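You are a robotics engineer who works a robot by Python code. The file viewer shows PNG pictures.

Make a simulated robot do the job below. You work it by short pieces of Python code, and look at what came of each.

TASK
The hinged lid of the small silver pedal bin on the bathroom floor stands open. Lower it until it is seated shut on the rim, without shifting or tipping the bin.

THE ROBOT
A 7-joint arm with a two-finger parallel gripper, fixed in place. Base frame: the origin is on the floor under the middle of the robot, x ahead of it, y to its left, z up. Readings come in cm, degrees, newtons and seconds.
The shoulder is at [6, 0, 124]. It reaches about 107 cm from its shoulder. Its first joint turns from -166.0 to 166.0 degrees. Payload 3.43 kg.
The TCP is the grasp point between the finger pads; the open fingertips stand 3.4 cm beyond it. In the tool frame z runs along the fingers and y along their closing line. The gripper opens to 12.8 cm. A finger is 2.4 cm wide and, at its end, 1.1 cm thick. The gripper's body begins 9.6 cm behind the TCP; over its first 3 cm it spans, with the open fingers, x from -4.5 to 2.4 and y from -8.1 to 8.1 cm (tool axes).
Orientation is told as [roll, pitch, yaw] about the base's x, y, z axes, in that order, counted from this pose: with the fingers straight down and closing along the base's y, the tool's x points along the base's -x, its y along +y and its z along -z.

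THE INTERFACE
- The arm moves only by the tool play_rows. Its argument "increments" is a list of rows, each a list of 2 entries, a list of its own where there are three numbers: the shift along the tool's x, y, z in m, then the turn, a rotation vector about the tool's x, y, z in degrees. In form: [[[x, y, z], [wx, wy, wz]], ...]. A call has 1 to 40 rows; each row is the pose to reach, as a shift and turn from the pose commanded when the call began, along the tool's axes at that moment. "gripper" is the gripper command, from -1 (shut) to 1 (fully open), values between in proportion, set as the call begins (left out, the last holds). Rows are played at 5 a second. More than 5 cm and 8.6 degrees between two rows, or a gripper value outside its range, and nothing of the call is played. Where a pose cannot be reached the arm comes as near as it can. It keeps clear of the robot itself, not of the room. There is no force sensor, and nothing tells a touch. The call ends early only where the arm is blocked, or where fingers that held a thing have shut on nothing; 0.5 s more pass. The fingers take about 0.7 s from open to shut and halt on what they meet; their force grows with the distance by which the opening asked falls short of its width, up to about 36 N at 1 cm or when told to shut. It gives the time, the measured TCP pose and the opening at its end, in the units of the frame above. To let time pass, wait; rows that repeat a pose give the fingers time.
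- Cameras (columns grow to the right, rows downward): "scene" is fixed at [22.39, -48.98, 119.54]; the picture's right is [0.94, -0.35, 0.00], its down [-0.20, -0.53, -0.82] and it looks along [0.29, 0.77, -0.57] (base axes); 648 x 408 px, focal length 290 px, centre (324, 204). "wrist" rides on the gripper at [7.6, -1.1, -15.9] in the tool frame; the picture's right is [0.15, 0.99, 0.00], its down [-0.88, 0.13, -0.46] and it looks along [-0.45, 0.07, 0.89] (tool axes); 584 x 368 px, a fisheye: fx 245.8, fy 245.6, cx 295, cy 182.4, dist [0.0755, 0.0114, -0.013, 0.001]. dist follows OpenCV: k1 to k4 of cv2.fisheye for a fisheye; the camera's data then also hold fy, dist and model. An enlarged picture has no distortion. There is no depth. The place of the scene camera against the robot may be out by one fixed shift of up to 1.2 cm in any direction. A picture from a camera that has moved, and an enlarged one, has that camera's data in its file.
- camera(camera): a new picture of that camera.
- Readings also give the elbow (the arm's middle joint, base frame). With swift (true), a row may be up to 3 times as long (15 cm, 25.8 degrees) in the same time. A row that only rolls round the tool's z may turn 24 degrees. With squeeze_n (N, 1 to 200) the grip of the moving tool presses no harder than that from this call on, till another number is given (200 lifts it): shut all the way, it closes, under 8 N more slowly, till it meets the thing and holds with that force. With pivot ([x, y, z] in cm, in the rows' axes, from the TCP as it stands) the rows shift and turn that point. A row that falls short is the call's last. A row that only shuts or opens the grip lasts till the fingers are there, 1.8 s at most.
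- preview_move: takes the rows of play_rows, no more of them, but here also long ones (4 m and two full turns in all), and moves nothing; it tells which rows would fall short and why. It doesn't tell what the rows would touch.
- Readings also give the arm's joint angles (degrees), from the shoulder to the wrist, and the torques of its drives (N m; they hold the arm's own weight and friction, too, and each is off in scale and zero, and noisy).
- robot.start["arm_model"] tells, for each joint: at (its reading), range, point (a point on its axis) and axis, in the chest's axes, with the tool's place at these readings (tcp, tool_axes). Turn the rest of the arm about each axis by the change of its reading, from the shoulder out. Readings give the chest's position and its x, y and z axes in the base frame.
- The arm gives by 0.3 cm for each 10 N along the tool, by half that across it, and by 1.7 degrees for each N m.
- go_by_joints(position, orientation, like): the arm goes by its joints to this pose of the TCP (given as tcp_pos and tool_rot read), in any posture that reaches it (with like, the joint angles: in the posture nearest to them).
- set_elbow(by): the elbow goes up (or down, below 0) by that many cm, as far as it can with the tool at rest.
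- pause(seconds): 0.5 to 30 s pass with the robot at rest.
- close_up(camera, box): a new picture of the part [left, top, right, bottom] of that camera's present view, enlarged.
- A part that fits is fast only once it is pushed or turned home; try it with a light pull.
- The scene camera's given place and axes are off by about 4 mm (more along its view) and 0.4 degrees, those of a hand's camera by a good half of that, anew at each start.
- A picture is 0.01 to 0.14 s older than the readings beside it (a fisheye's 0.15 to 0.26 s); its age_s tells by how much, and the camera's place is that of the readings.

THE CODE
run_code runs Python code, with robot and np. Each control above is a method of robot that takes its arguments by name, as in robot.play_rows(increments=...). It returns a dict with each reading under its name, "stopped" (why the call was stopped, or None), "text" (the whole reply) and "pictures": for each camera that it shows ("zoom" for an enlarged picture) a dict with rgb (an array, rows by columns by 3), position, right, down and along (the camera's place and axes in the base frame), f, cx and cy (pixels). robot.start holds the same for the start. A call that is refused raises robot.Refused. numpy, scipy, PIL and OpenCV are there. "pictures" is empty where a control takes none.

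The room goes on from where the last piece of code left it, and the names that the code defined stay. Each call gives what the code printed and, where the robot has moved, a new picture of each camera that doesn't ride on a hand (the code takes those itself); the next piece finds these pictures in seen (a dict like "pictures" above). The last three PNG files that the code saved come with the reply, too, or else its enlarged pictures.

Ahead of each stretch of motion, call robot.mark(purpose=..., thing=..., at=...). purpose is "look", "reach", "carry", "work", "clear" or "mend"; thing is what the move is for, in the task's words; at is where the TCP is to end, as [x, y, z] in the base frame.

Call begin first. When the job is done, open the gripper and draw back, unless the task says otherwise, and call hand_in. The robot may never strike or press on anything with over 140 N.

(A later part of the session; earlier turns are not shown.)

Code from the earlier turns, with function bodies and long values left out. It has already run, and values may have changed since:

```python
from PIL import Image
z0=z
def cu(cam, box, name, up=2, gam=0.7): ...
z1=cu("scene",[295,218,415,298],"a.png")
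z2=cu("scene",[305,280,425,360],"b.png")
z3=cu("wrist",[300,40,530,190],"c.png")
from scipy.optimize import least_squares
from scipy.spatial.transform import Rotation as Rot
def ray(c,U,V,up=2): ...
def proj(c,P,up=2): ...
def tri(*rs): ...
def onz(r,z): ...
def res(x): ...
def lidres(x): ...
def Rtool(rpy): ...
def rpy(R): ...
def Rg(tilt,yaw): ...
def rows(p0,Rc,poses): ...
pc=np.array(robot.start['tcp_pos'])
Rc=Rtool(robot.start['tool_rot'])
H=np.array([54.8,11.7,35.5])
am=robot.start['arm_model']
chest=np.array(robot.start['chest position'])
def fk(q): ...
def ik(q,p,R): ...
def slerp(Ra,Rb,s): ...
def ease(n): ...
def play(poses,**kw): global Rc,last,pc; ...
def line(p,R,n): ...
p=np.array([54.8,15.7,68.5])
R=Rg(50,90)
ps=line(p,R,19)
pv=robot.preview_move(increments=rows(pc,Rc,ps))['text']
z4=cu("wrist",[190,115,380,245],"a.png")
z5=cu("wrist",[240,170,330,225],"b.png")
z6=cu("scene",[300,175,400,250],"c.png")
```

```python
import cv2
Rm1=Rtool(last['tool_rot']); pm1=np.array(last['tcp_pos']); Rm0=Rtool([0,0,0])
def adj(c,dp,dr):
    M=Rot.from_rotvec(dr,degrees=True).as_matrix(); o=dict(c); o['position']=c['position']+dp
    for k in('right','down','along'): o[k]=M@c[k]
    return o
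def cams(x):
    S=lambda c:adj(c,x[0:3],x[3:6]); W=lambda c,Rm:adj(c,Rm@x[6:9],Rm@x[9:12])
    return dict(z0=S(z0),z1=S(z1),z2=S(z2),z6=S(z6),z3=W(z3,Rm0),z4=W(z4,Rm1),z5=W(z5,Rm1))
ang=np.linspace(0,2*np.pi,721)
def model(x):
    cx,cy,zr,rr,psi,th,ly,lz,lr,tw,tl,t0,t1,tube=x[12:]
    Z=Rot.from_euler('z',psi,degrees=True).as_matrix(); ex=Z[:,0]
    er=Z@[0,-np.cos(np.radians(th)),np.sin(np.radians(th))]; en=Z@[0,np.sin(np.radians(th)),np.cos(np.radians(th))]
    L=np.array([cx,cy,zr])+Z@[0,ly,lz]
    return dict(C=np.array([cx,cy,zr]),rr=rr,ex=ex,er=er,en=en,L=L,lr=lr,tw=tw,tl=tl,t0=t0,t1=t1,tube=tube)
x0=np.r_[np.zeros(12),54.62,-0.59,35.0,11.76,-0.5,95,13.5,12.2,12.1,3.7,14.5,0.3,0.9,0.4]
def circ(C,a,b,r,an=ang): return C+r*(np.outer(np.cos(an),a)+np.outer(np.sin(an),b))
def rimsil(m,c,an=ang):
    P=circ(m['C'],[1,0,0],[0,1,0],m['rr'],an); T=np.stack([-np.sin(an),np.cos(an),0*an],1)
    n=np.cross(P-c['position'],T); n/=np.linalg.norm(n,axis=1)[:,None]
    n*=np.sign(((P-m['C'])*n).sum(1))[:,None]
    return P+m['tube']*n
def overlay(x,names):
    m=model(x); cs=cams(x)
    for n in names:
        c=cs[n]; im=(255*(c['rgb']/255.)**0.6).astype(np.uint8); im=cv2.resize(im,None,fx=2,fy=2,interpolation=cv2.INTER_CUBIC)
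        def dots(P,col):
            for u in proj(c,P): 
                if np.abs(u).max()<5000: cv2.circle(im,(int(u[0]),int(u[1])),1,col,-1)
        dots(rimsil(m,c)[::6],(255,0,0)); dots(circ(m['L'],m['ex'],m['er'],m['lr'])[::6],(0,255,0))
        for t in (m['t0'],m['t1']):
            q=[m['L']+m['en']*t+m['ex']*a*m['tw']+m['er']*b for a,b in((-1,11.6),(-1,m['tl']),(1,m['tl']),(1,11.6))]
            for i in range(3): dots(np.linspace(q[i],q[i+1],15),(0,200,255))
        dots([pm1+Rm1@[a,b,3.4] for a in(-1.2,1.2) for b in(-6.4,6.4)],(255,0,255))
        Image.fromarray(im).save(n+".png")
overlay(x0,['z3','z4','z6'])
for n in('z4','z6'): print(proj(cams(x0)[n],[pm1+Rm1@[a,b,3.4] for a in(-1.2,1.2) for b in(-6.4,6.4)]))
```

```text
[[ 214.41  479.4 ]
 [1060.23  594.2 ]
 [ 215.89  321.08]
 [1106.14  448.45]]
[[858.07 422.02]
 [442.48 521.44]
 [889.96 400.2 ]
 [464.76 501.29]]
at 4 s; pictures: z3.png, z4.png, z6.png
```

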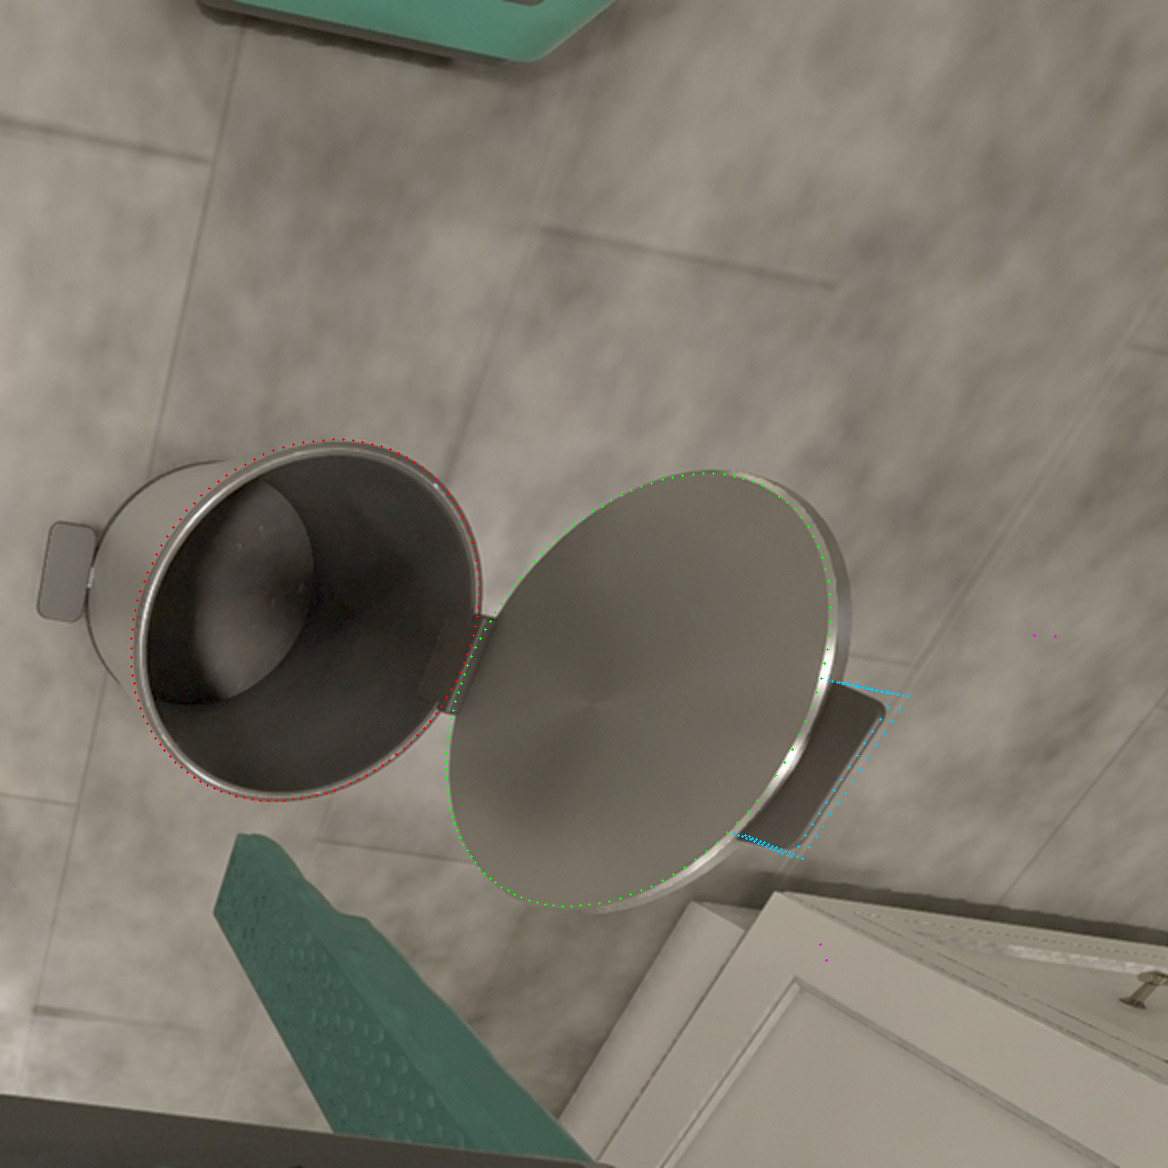

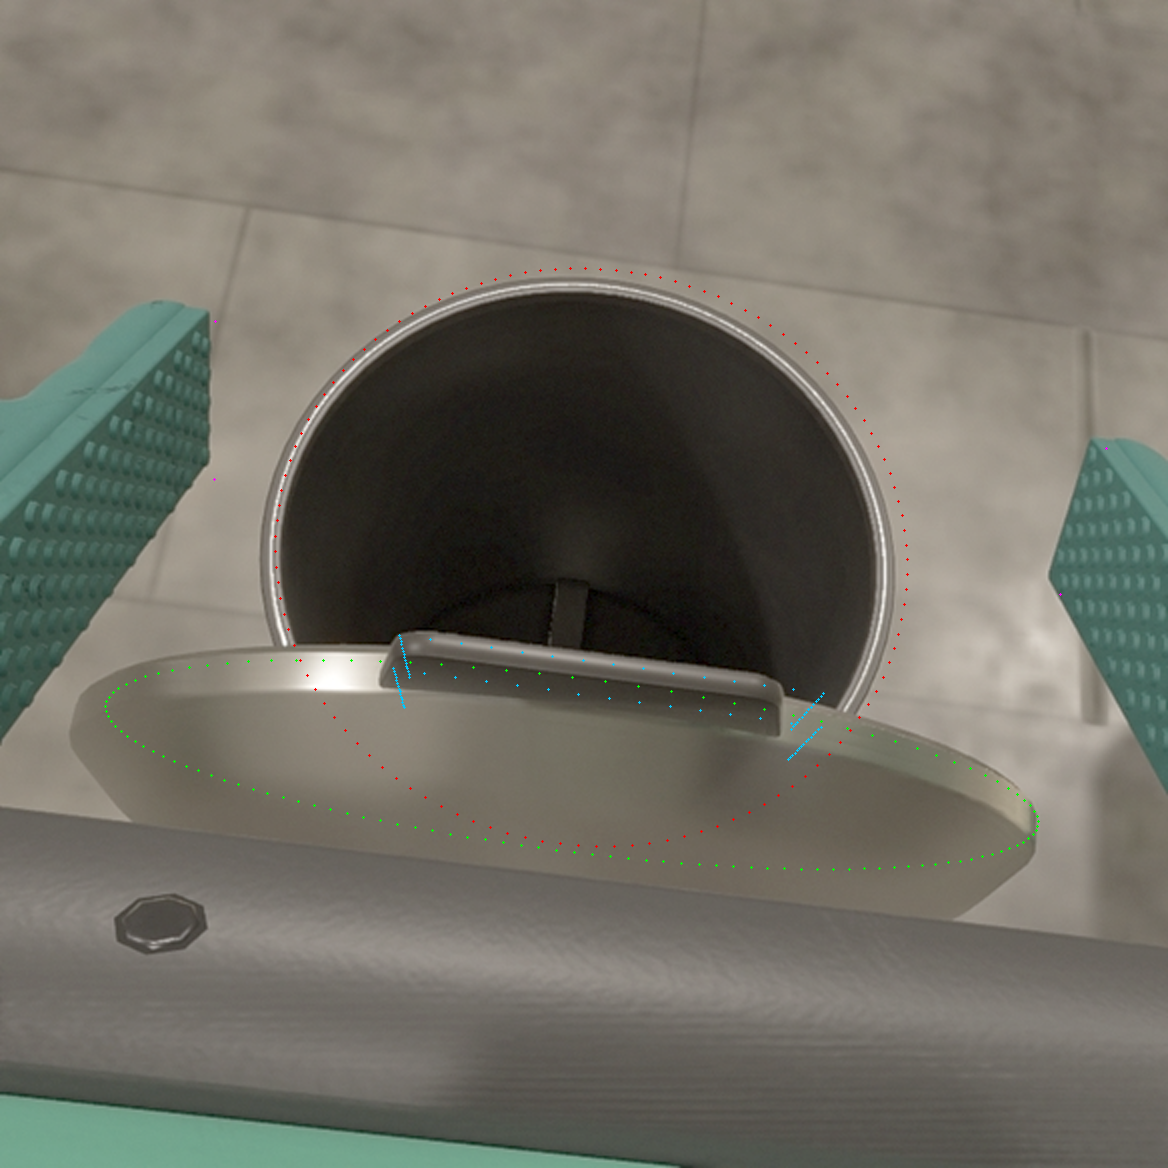

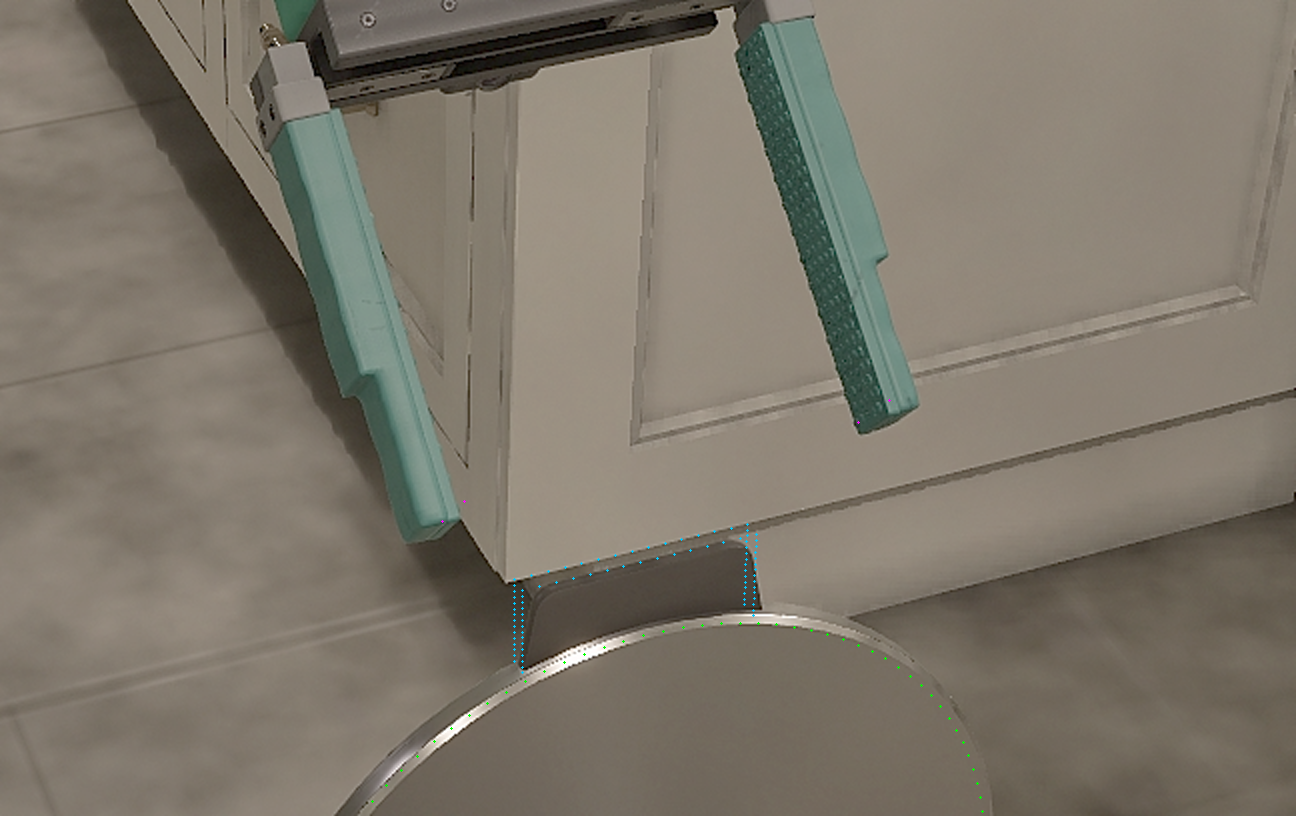

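```python
def dcurve(uv,pts):
    out=[]
    for p in np.array(pts,float):
        i=np.argmin(((uv[:-1]-p)**2).sum(1)); t=uv[i+1]-uv[i]; t/=np.linalg.norm(t)
        d=p-uv[i]; out.append(t[0]*d[1]-t[1]*d[0])
    return np.array(out)
from scipy.ndimage import map_coordinates,gaussian_filter
def snap(c,pts,cen,w=5):
    g=gaussian_filter(c['rgb'].astype(float).mean(2)**0.7,0.7); o=[]
    pts=np.array(pts,float)
    E=cv2.fitEllipse(pts.astype(np.float32)); a=np.radians(E[2]); M=np.array([[np.cos(a),-np.sin(a)],[np.sin(a),np.cos(a)]])
    for p in pts:
        l=M.T@(p-E[0]); n=M@(l/np.array(E[1])**2); n/=np.linalg.norm(n); t=np.array([-n[1],n[0]])
        s=np.arange(-w,w+.01,.25)
        prof=np.mean([map_coordinates(g,((p+k*t+np.outer(s,n))/2-0.5).T[::-1],order=1) for k in range(-6,7,2)],0)
        o.append(p+n*s[np.argmax(np.abs(np.gradient(prof)))])
    return np.array(o)
rimo={'z2':[(262,380),(275,295),(318,208),(375,150),(640,76),(750,97),(855,152),(955,243),(1015,355),(1034,470),(1010,580),(945,675),(845,742),(700,776),(555,752),(440,688),(340,590),(285,500)],
'z3':[(134,630),(155,555),(212,488),(278,451),(340,442),(402,457),(453,498),(481,570),(413,742),(352,785),(280,801),(207,783),(160,738),(137,680)],
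'z4':[(273,640),(261,560),(272,480),(312,400),(380,335),(470,291),(570,278),(670,292),(760,336),(832,406),(878,485),(895,570),(887,645),(862,705)]}
lidp={'z1':snap(z1,[(890,235),(918,340),(900,445),(850,535),(780,608),(700,665),(470,735),(380,725),(300,682)],None),
'z3':snap(z3,[(500,612),(560,540),(640,487),(700,471),(560,908),(520,895),(470,845),(449,770)],None)}
lid4=[(130,668),(200,652),(300,645),(370,647),(810,703),(880,722),(950,752),(1000,781)]
def allres(x,v=False):
    m=model(x); cs=cams(x); o={}
    for n,p in rimo.items(): o['rim'+n]=dcurve(proj(cs[n],rimsil(m,cs[n])),p)/(5 if n=='z2' else 2)
    for n,p in lidp.items(): o['lid'+n]=dcurve(proj(cs[n],circ(m['L'],m['ex'],m['er'],m['lr'])),p)/2
    o['lid4']=dcurve(proj(cs['z4'],circ(m['L'],m['ex'],m['er'],m['lr'])),lid4)/3
    o['c']=np.r_[proj(cs['z1'],m['L'])[0]-(594,456),proj(cs['z3'],m['L'])[0]-(594,706)]/3
    F=np.array([pm1+Rm1@[a,b,3.4] for a in(-1.15,1.15) for b in(-6.4,6.4)])
    o['f4']=(proj(cs['z4'],F)-[(209,462),(1049,577),(209,311),(1092,440)]).ravel()/5
    o['f6']=(proj(cs['z6'],F[[0,2,3]])-[(859,435),(889,417),(459,519)]).ravel()/3
    ln=lambda t:np.linspace(m['L']+m['en']*t+m['er']*m['tl']-5*m['ex'],m['L']+m['en']*t+m['er']*m['tl']+5*m['ex'],20)
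    o['t5a']=dcurve(proj(cs['z5'],ln(m['t0'])),[(220,457),(930,548)])/8
    o['t5b']=dcurve(proj(cs['z5'],ln(m['t1'])),[(210,511),(930,603)])/8
    o['t1']=dcurve(proj(cs['z1'],ln(m['t1'])-0.1*m['er']),[(505,109),(675,67)])/3
    o['t3']=dcurve(proj(cs['z3'],ln(m['t1'])-0.1*m['er']),[(885,716),(803,842)])/3
    o['prior']=np.r_[x[0:3]/0.7,x[3:6]/0.3,x[6:9]/0.2,x[9:12]/0.2,(x[21]-3.7)/.1,(x[25]-0.4)/.1]
    if v:
        for k in o: print(k,o[k])
    return np.concatenate(list(o.values()))
s=least_squares(allres,x0,loss='soft_l1',diff_step=None); xf=s.x; allres(xf,True); print(xf[:12],xf[12:]); m=model(xf); print(m)
print(np.sqrt(np.diag(np.linalg.inv(s.jac.T@s.jac)))[12:])
overlay(xf,['z3','z4','z1'])
```

```text
rimz2 [-0.01  0.19  0.51  0.48  0.41  0.73  0.05  0.05 -0.35 -0.18 -0.08  0.15
  0.38  1.08  0.52 -0.97 -1.39 -0.4 ]
rimz3 [ 0.5   1.96  0.87  0.36 -0.45 -0.77  0.01  0.51 -0.22  0.31 -0.08 -0.47
 -1.06 -0.62]
rimz4 [-0.42 -0.51  0.13  0.46  0.05  0.29 -0.36  0.3  -0.22 -1.31 -0.24  0.21
  0.53 -0.01]
lidz1 [-0.17 -0.1  -0.24  0.12  0.36  0.53 -0.05 -0.22  0.3 ]
lidz3 [ 0.09 -0.21 -0.21  0.42 -0.07  0.56 -0.05 -0.52]
lid4 [ 0.54 -0.05 -0.19  0.37 -0.75 -0.99  0.32  0.95]
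c [-0.69  0.43 -0.64 -0.67]
f4 [-0.09  0.25  0.1  -0.02  0.08  0.22  0.11 -0.46]
f6 [-0.13  0.14 -0.01 -0.79  1.05 -0.12]
t5a [-0.2  0.2]
t5b [-0.17  0.17]
t1 [-0.3  -0.33]
t3 [0.36 0.36]
prior [ 0.69  0.48  0.18  0.5   0.93 -0.06 -0.27  0.67 -1.09 -0.33 -0.62  0.26
  0.    0.19]
[ 0.48  0.33  0.13  0.15  0.28 -0.02 -0.05  0.13 -0.22 -0.07 -0.12  0.05] [54.92  0.05 34.57 11.85 -0.24 93.27 13.24 12.72 12.28  3.7  14.56  0.47
  0.92  0.42]
{'C': array([54.92,  0.05, 34.57]), 'rr': np.float64(11.852992454547516), 'ex': array([ 1., -0., -0.]), 'er': array([0.  , 0.06, 1.  ]), 'en': array([ 0.  ,  1.  , -0.06]), 'L': array([54.98, 13.28, 47.29]), 'lr': np.float64(12.284938220603154), 'tw': np.float64(3.7), 'tl': np.float64(14.559837440038752), 't0': np.float64(0.47474138930533244), 't1': np.float64(0.9191199186866346), 'tube': np.float64(0.41887931203095075)}
[0.08 0.06 0.19 0.11 0.17 0.45 0.08 0.16 0.06 0.1  0.14 0.09 0.08 0.1 ]
at 4 s; pictures: z3.png, z4.png, z1.png
```

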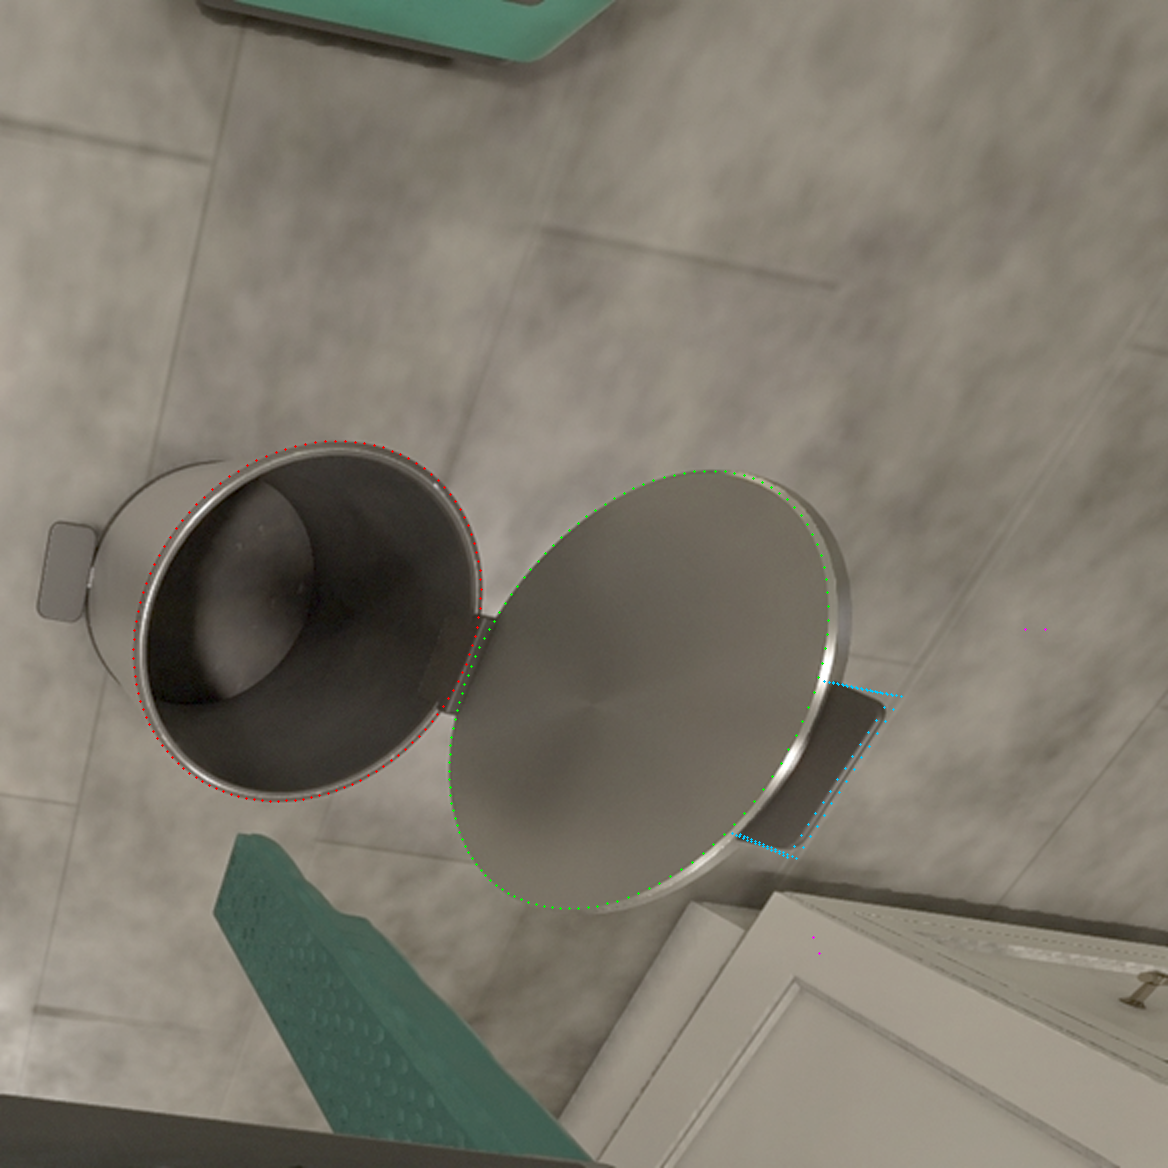

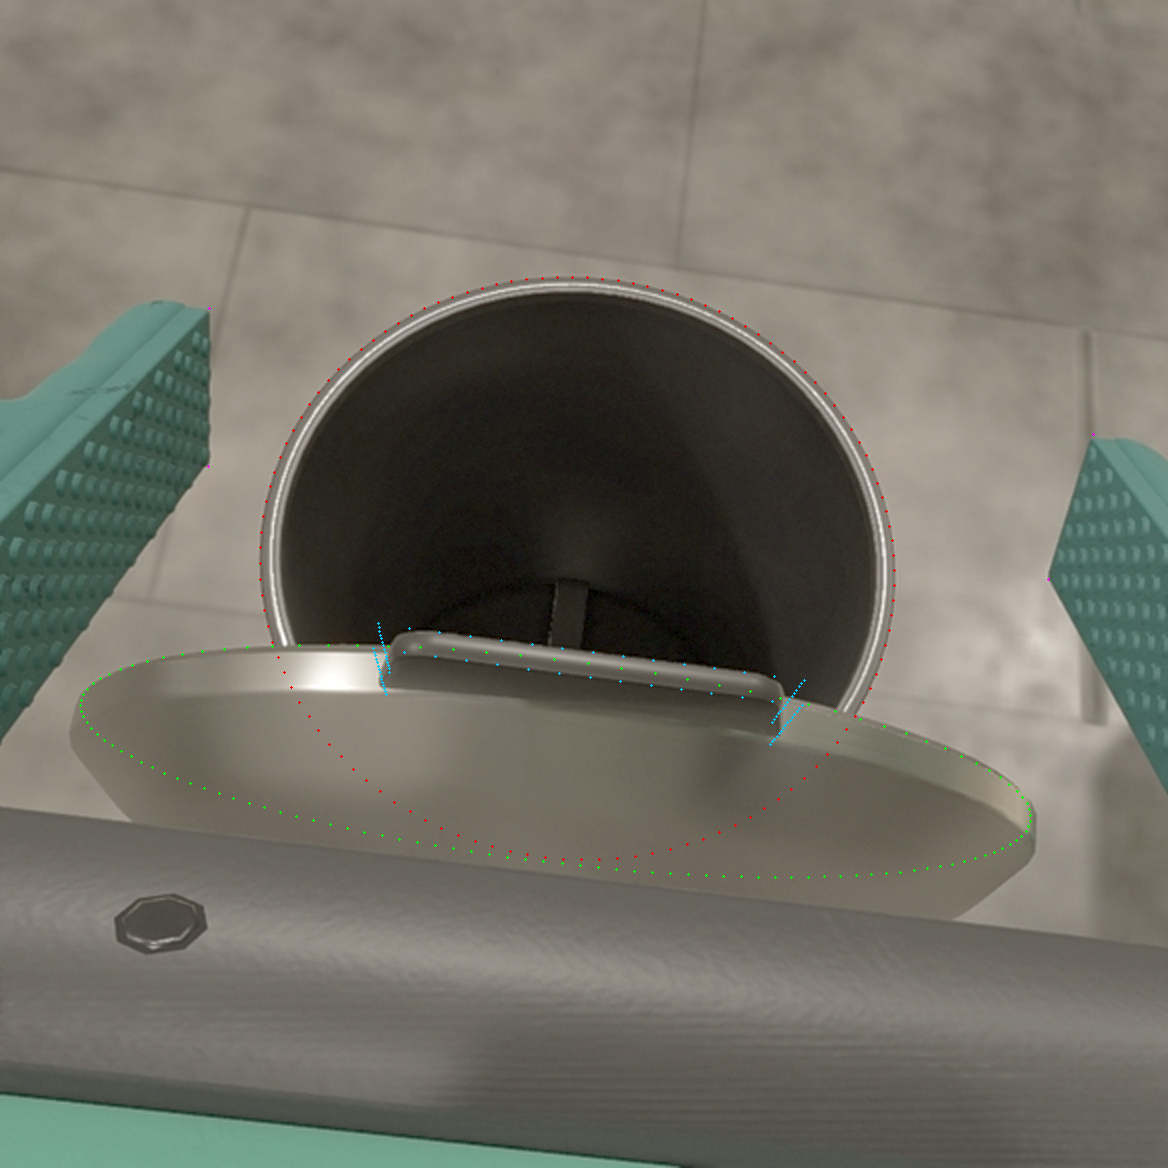

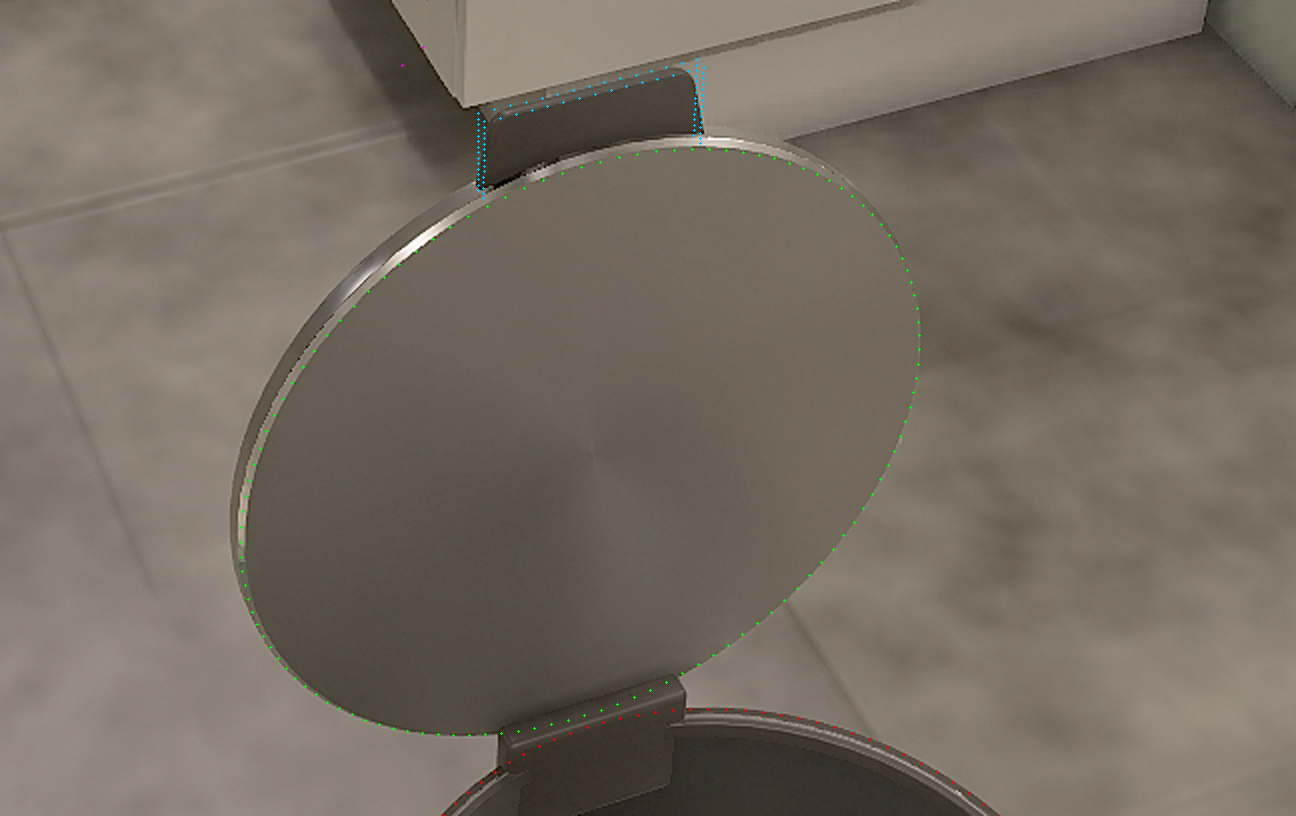

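```python
H=np.array([55.03,12.43,34.95]); A=12.38; B=0.15; TH0=93.3
def lidpt(th,r,n):
    t=np.radians(th); return H+(A+r)*np.array([0,-np.cos(t),np.sin(t)])+(B+n)*np.array([0,np.sin(t),np.cos(t)])
def tilt(th): return 57*th/TH0
def gpose(th):
    R=Rg(tilt(th),90); return lidpt(th,13.0,0.7)-R@[-0.95,0,1.5],R
p,R=gpose(TH0); print(p,gpose(0)[0])
print(robot.preview_move(increments=rows(pc,Rc,[gpose(t) for t in np.linspace(TH0,-1.5,20)]))['text'])
robot.mark(purpose="reach",thing="lid of the pedal bin",at=p.tolist())
play(line(p,R,7),gripper=0.5)
z7=cu("wrist",[210,110,380,230],"a.png")
z8=cu("scene",[300,190,400,265],"b.png")
```

```text
[55.03 15.48 61.85] [ 55.03 -13.9   37.3 ]
every row is in reach
clock: 6.0
tcp_pos: [54.86, 15.43, 61.92]
tool_rot: [0.0, 57.0, 90.0]
gripper_width: 9.63
joint angles: [-67.0, 47.8, 90.7, 49.6, -112.3, -82.9, -63.2]
joint torques: [0.26, 19.63, -6.21, 5.98, -1.17, -0.21, 0.14]
elbow: [22.26, 28.28, 94.66]
joints allow a turn about the tool's z of: [230.0, -110.0]
chest position: [6.11, 0.02, 123.92]
chest axes: [[1.0, 0.0, 0.0001], [0.0, 1.0, -0.0001], [-0.0001, 0.0001, 1.0]]
3.25 times; it has an f, cx and cy of its own {'position': array([56.01, 24.58, 76.98]), 'right': array([-0.99, -0.08,  0.12]), 'down': array([-0.13,  0.86, -0.49]), 'along': array([-0.07, -0.5 , -0.86]), 'f': 799.9, 'cx': 291.8, 'cy': 335.7, 'age_s': 0.213} (584, 584, 3)
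5.44 times; it has an f, cx and cy of its own {'position': array([ 22.39, -48.98, 119.54]), 'right': array([ 0.94, -0.35,  0.  ]), 'down': array([-0.2 , -0.53, -0.82]), 'along': array([ 0.29,  0.77, -0.57]), 'f': 1578.7, 'cx': 182.6, 'cy': 76.2, 'age_s': 0.034} (408, 648, 3)
at 6 s; pictures: scene, a.png, b.png
```

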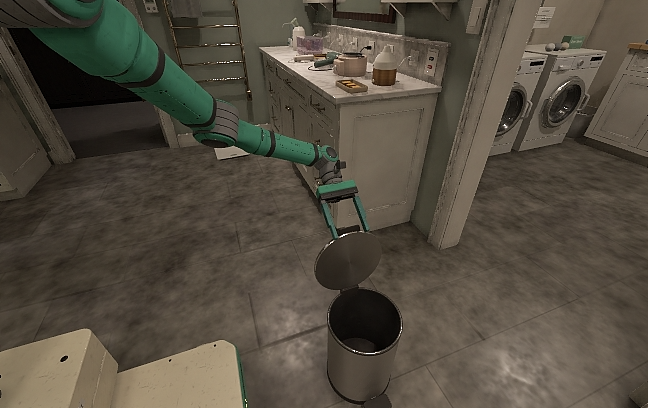

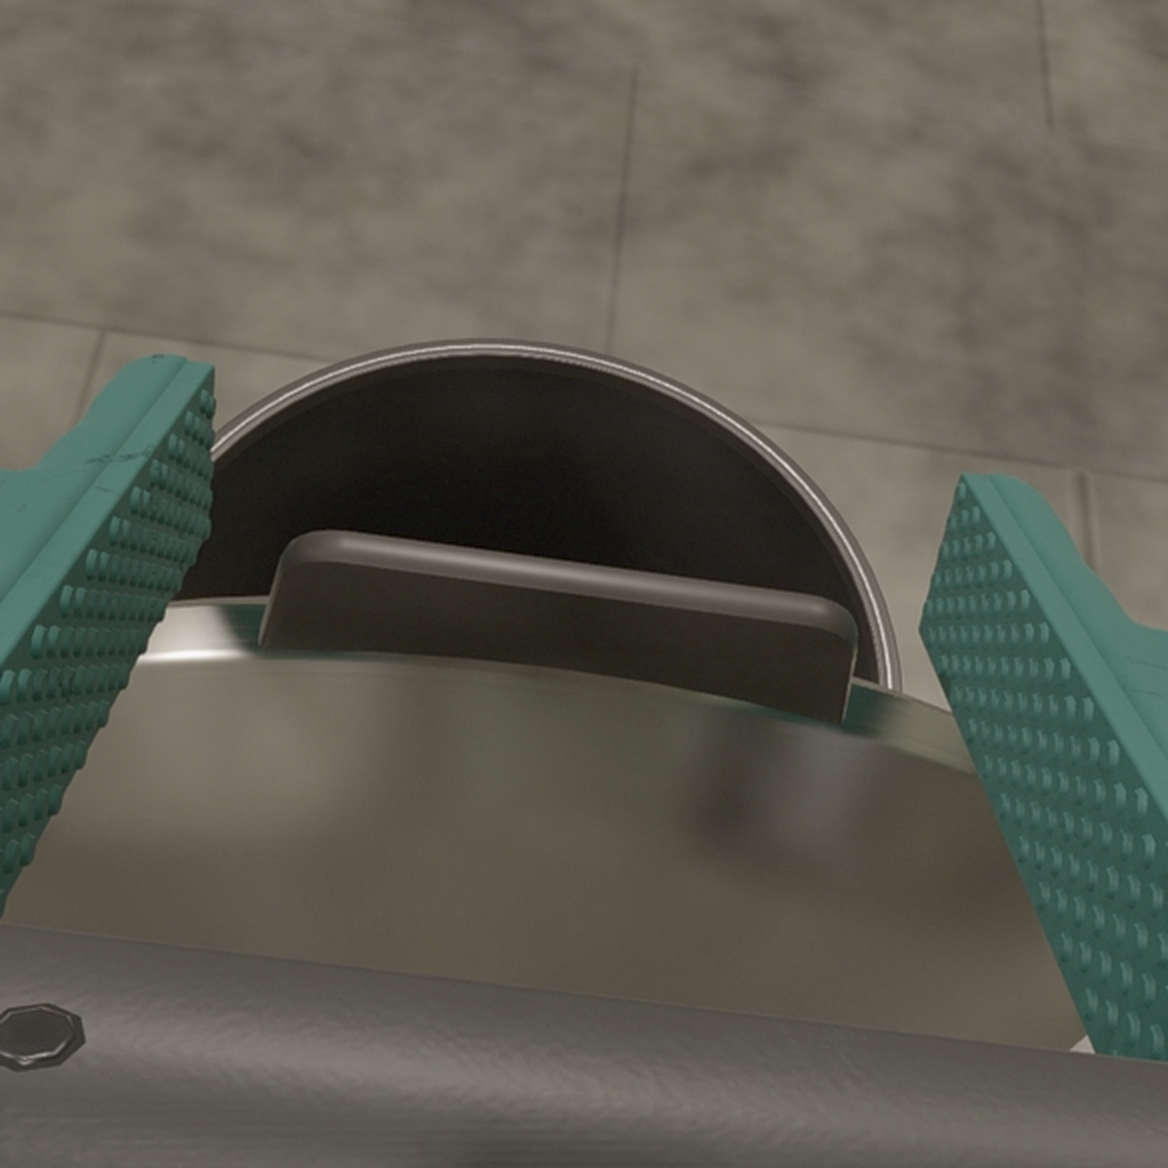

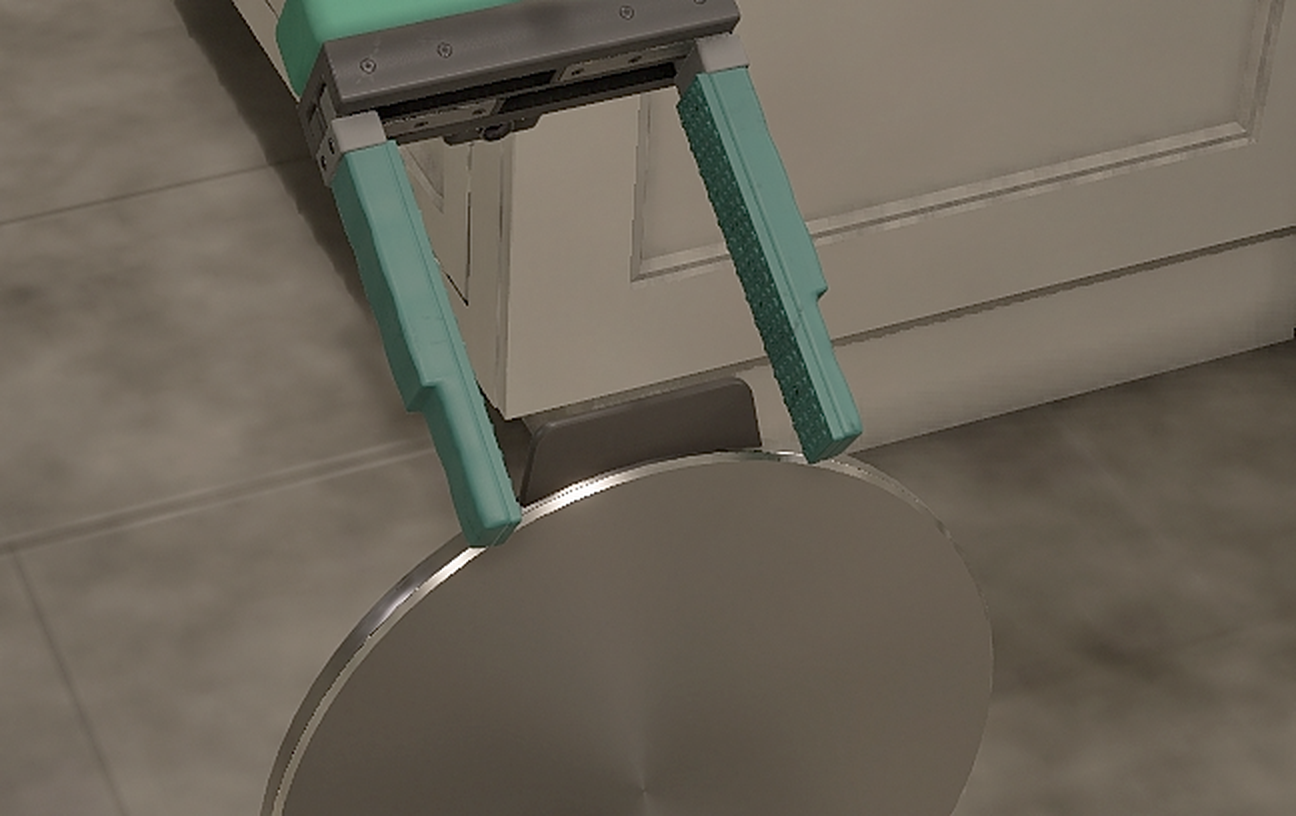

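```python
Rm=Rtool(last['tool_rot']); pm=np.array(last['tcp_pos'])
W=lambda c,Rm:adj(c,Rm@xf[6:9],Rm@xf[9:12]); S=lambda c:adj(c,xf[0:3],xf[3:6])
c7=W(z7,Rm)
def onplane(r,P,n): p,d=r; return p+d*((P-p)@n)/(d@n)
for n,uv,t in[("baseL",(258,642),.8),("baseR",(846,716),.8),("topL",(281,560),.7),("topR",(859,630),.7),("tipL",(335,560),.92),("tipR",(815,621),.92),("tipLf",(335,530),.47),("tipRf",(815,594),.47)]:
    P=onplane(ray(c7,*uv),m['L']+t*m['en'],m['en']); print(n,P,Rm.T@(P-pm),(P-m['L'])@m['er'])
for uv in[(214,366),(963,475),(919,630)]:
    P=onplane(ray(c7,*uv),pm+3.4*Rm[:,2],Rm[:,2]); print(Rm.T@(P-pm))
```

```text
baseL [58.56 14.76 59.41] [-1.74 -3.7   1.93] 12.188971233789903
baseR [51.05 14.8  59.52] [-1.67  3.81  1.83] 12.302035511214669
topL [58.19 14.78 61.39] [-0.08 -3.33  0.83] 14.169143439911451
topR [51.46 14.82 61.6 ] [0.07 3.4  0.69] 14.374181176939478
tipL [57.53 15.03 61.94] [ 0.23 -2.67  0.32] 14.726620942250172
tipR [52.1  15.06 62.04] [0.3  2.76 0.25] 14.828877971067447
tipLf [57.6  14.57 61.85] [ 0.41 -2.74  0.75] 14.614503308987146
tipRf [52.06 14.6  61.9 ] [0.43 2.8  0.71] 14.661899226218528
[ 1.26 -4.67  3.4 ]
[1.21 4.94 3.4 ]
[-1.03  4.91  3.4 ]
at 6 s; pictures: none, as the robot has not moved
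```

```python
robot.mark(purpose="reach",thing="lid of the pedal bin",at=pc.tolist())
play([(pc,Rc)],gripper=-1,squeeze_n=7)
z9=cu("wrist",[210,110,380,230],"a.png")
z10=cu("scene",[300,190,400,265],"b.png")
```

```text
clock: 8.3
tcp_pos: [54.96, 15.36, 62.09]
tool_rot: [0.0, 57.2, 89.9]
gripper_width: 7.47
joint angles: [-66.9, 47.8, 90.6, 49.5, -112.3, -82.9, -63.2]
joint torques: [0.49, 19.43, -6.68, 5.3, -1.03, -0.42, 0.18]
elbow: [22.58, 27.85, 94.65]
joints allow a turn about the tool's z of: [230.0, -110.0]
chest position: [6.11, 0.02, 123.92]
chest axes: [[1.0, 0.0, 0.0001], [0.0, 1.0, -0.0001], [-0.0001, 0.0001, 1.0]]
3.25 times; it has an f, cx and cy of its own {'position': array([56.16, 24.67, 77.06]), 'right': array([-0.99, -0.08,  0.12]), 'down': array([-0.13,  0.86, -0.49]), 'along': array([-0.07, -0.5 , -0.86]), 'f': 799.9, 'cx': 291.8, 'cy': 335.7, 'age_s': 0.203} (584, 584, 3)
5.44 times; it has an f, cx and cy of its own {'position': array([ 22.39, -48.98, 119.54]), 'right': array([ 0.94, -0.35,  0.  ]), 'down': array([-0.2 , -0.53, -0.82]), 'along': array([ 0.29,  0.77, -0.57]), 'f': 1578.7, 'cx': 182.6, 'cy': 76.2, 'age_s': 0.024} (408, 648, 3)
at 8 s; pictures: scene, a.png, b.png
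```

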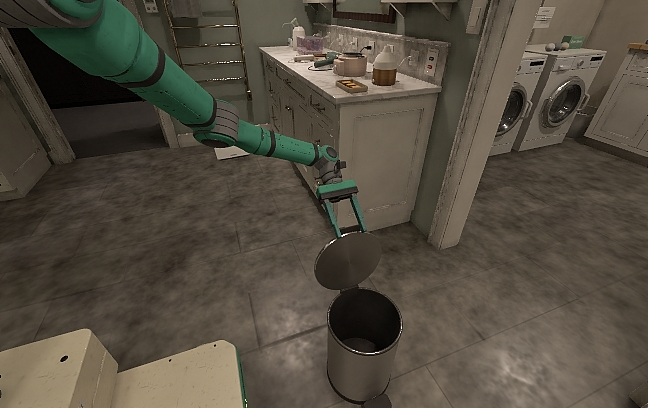

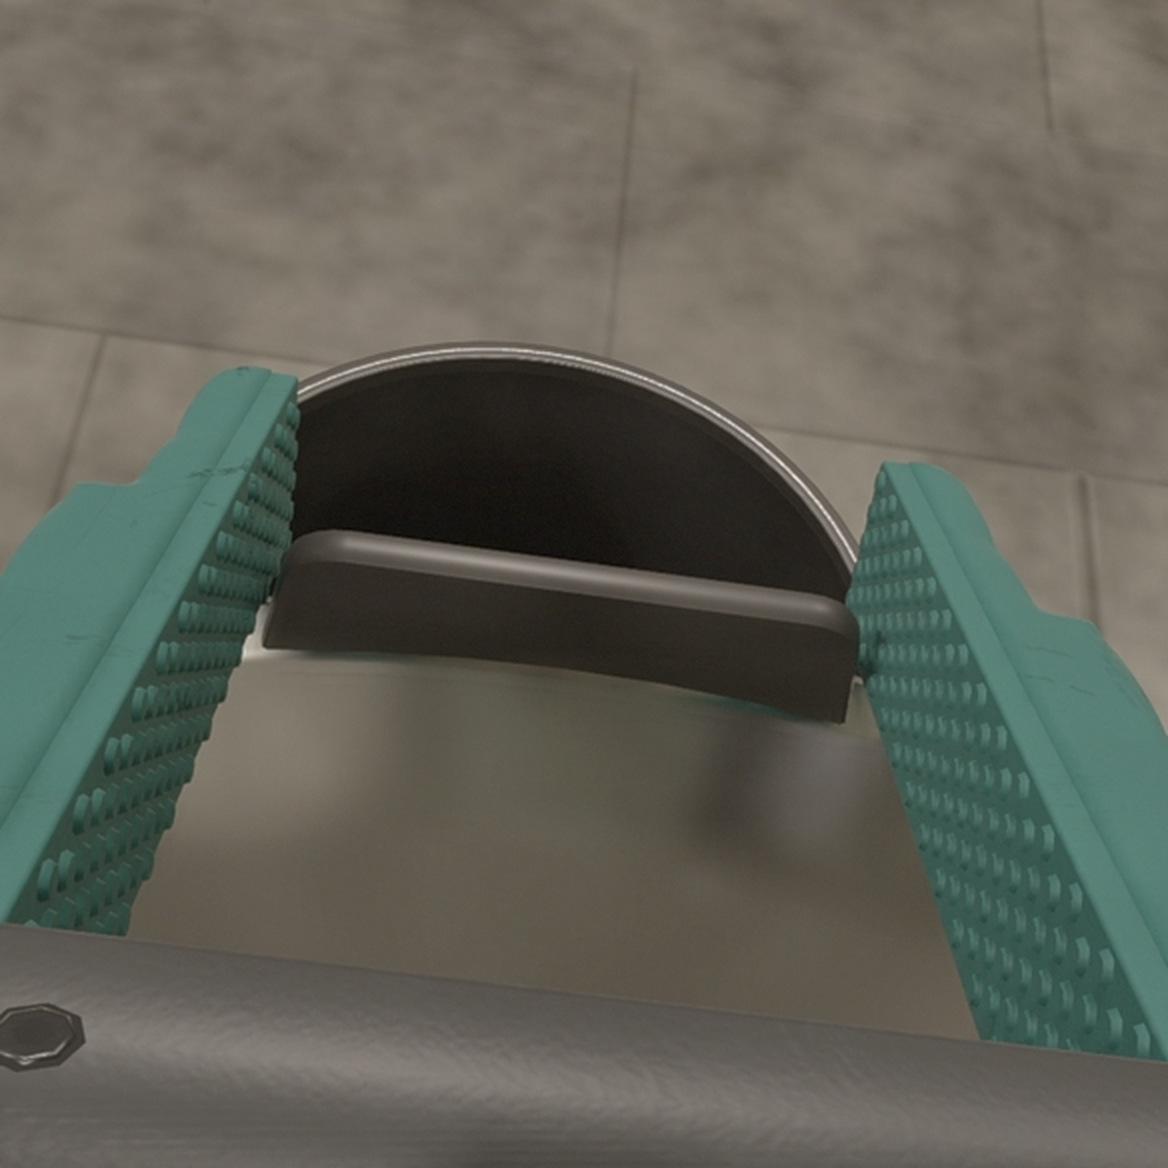

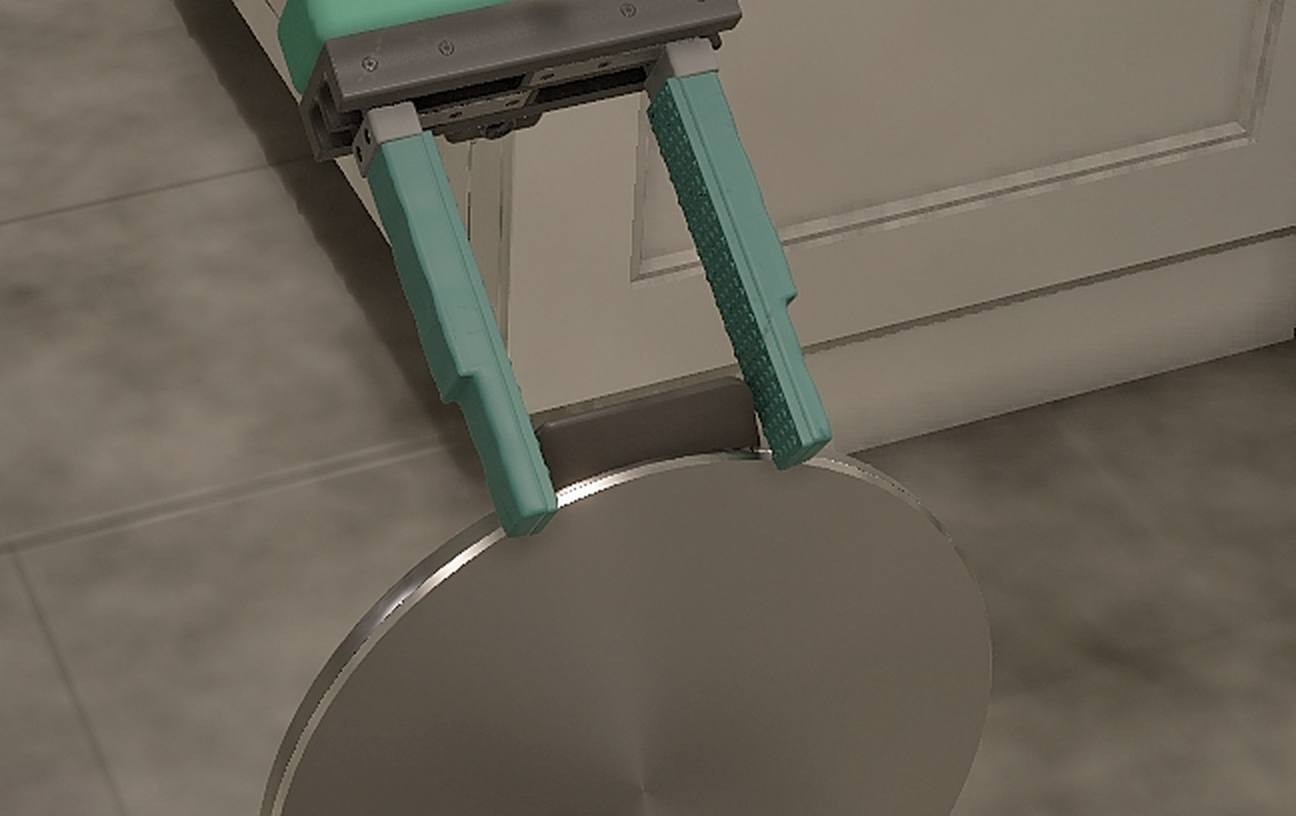

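```python
ps=[gpose(TH0+(50-TH0)*s) for s in ease(14)]
robot.mark(purpose="work",thing="lid of the pedal bin",at=ps[-1][0].tolist())
play(ps); print(pc)
z11=cu("wrist",[210,110,380,230],"a.png")
z12=cu("scene",[305,280,425,360],"b.png")
def shift(a,b,box):
    l,t,r,bt=box; ga=a['rgb'].astype(np.float32).mean(2); gb=b['rgb'].astype(np.float32).mean(2)
    M=np.eye(2,3,dtype=np.float32); cc,M=cv2.findTransformECC(ga[t:bt,l:r].copy(),gb[t:bt,l:r].copy(),M,cv2.MOTION_TRANSLATION); return cc,M[:,2]
print("rim shift px (15 px per cm)",shift(z2,z12,(120,250,530,400)))
```

```text
clock: 11.5
tcp_pos: [55.05, -3.33, 56.82]
tool_rot: [-0.1, 30.8, 90.0]
gripper_width: 7.45
joint angles: [-63.0, 48.2, 108.9, 81.3, -79.6, -56.2, -108.8]
joint torques: [0.59, 16.11, -7.83, 7.53, -0.73, 0.05, 0.2]
elbow: [23.8, 26.2, 93.91]
joints allow a turn about the tool's z of: [280.0, -70.0]
chest position: [6.11, 0.01, 123.92]
chest axes: [[1.0, 0.0, 0.0001], [0.0, 1.0, 0.0], [-0.0001, 0.0, 1.0]]
[55.03 -3.29 56.71]
3.25 times; it has an f, cx and cy of its own {'position': array([56.01, -1.63, 74.45]), 'right': array([-0.99, -0.13,  0.07]), 'down': array([-0.13,  0.99, -0.06]), 'along': array([-0.07, -0.07, -1.  ]), 'f': 799.9, 'cx': 291.8, 'cy': 335.7, 'age_s': 0.223} (584, 584, 3)
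5.10 times; it has an f, cx and cy of its own {'position': array([ 22.39, -48.98, 119.54]), 'right': array([ 0.94, -0.35,  0.  ]), 'down': array([-0.2 , -0.53, -0.82]), 'along': array([ 0.29,  0.77, -0.57]), 'f': 1480.1, 'cx': 114.9, 'cy': -387.6, 'age_s': 0.044} (408, 648, 3)
rim shift px (15 px per cm) (0.9890017181245205, array([-0.09, -0.22], dtype=float32))
at 12 s; pictures: scene, a.png, b.png
```

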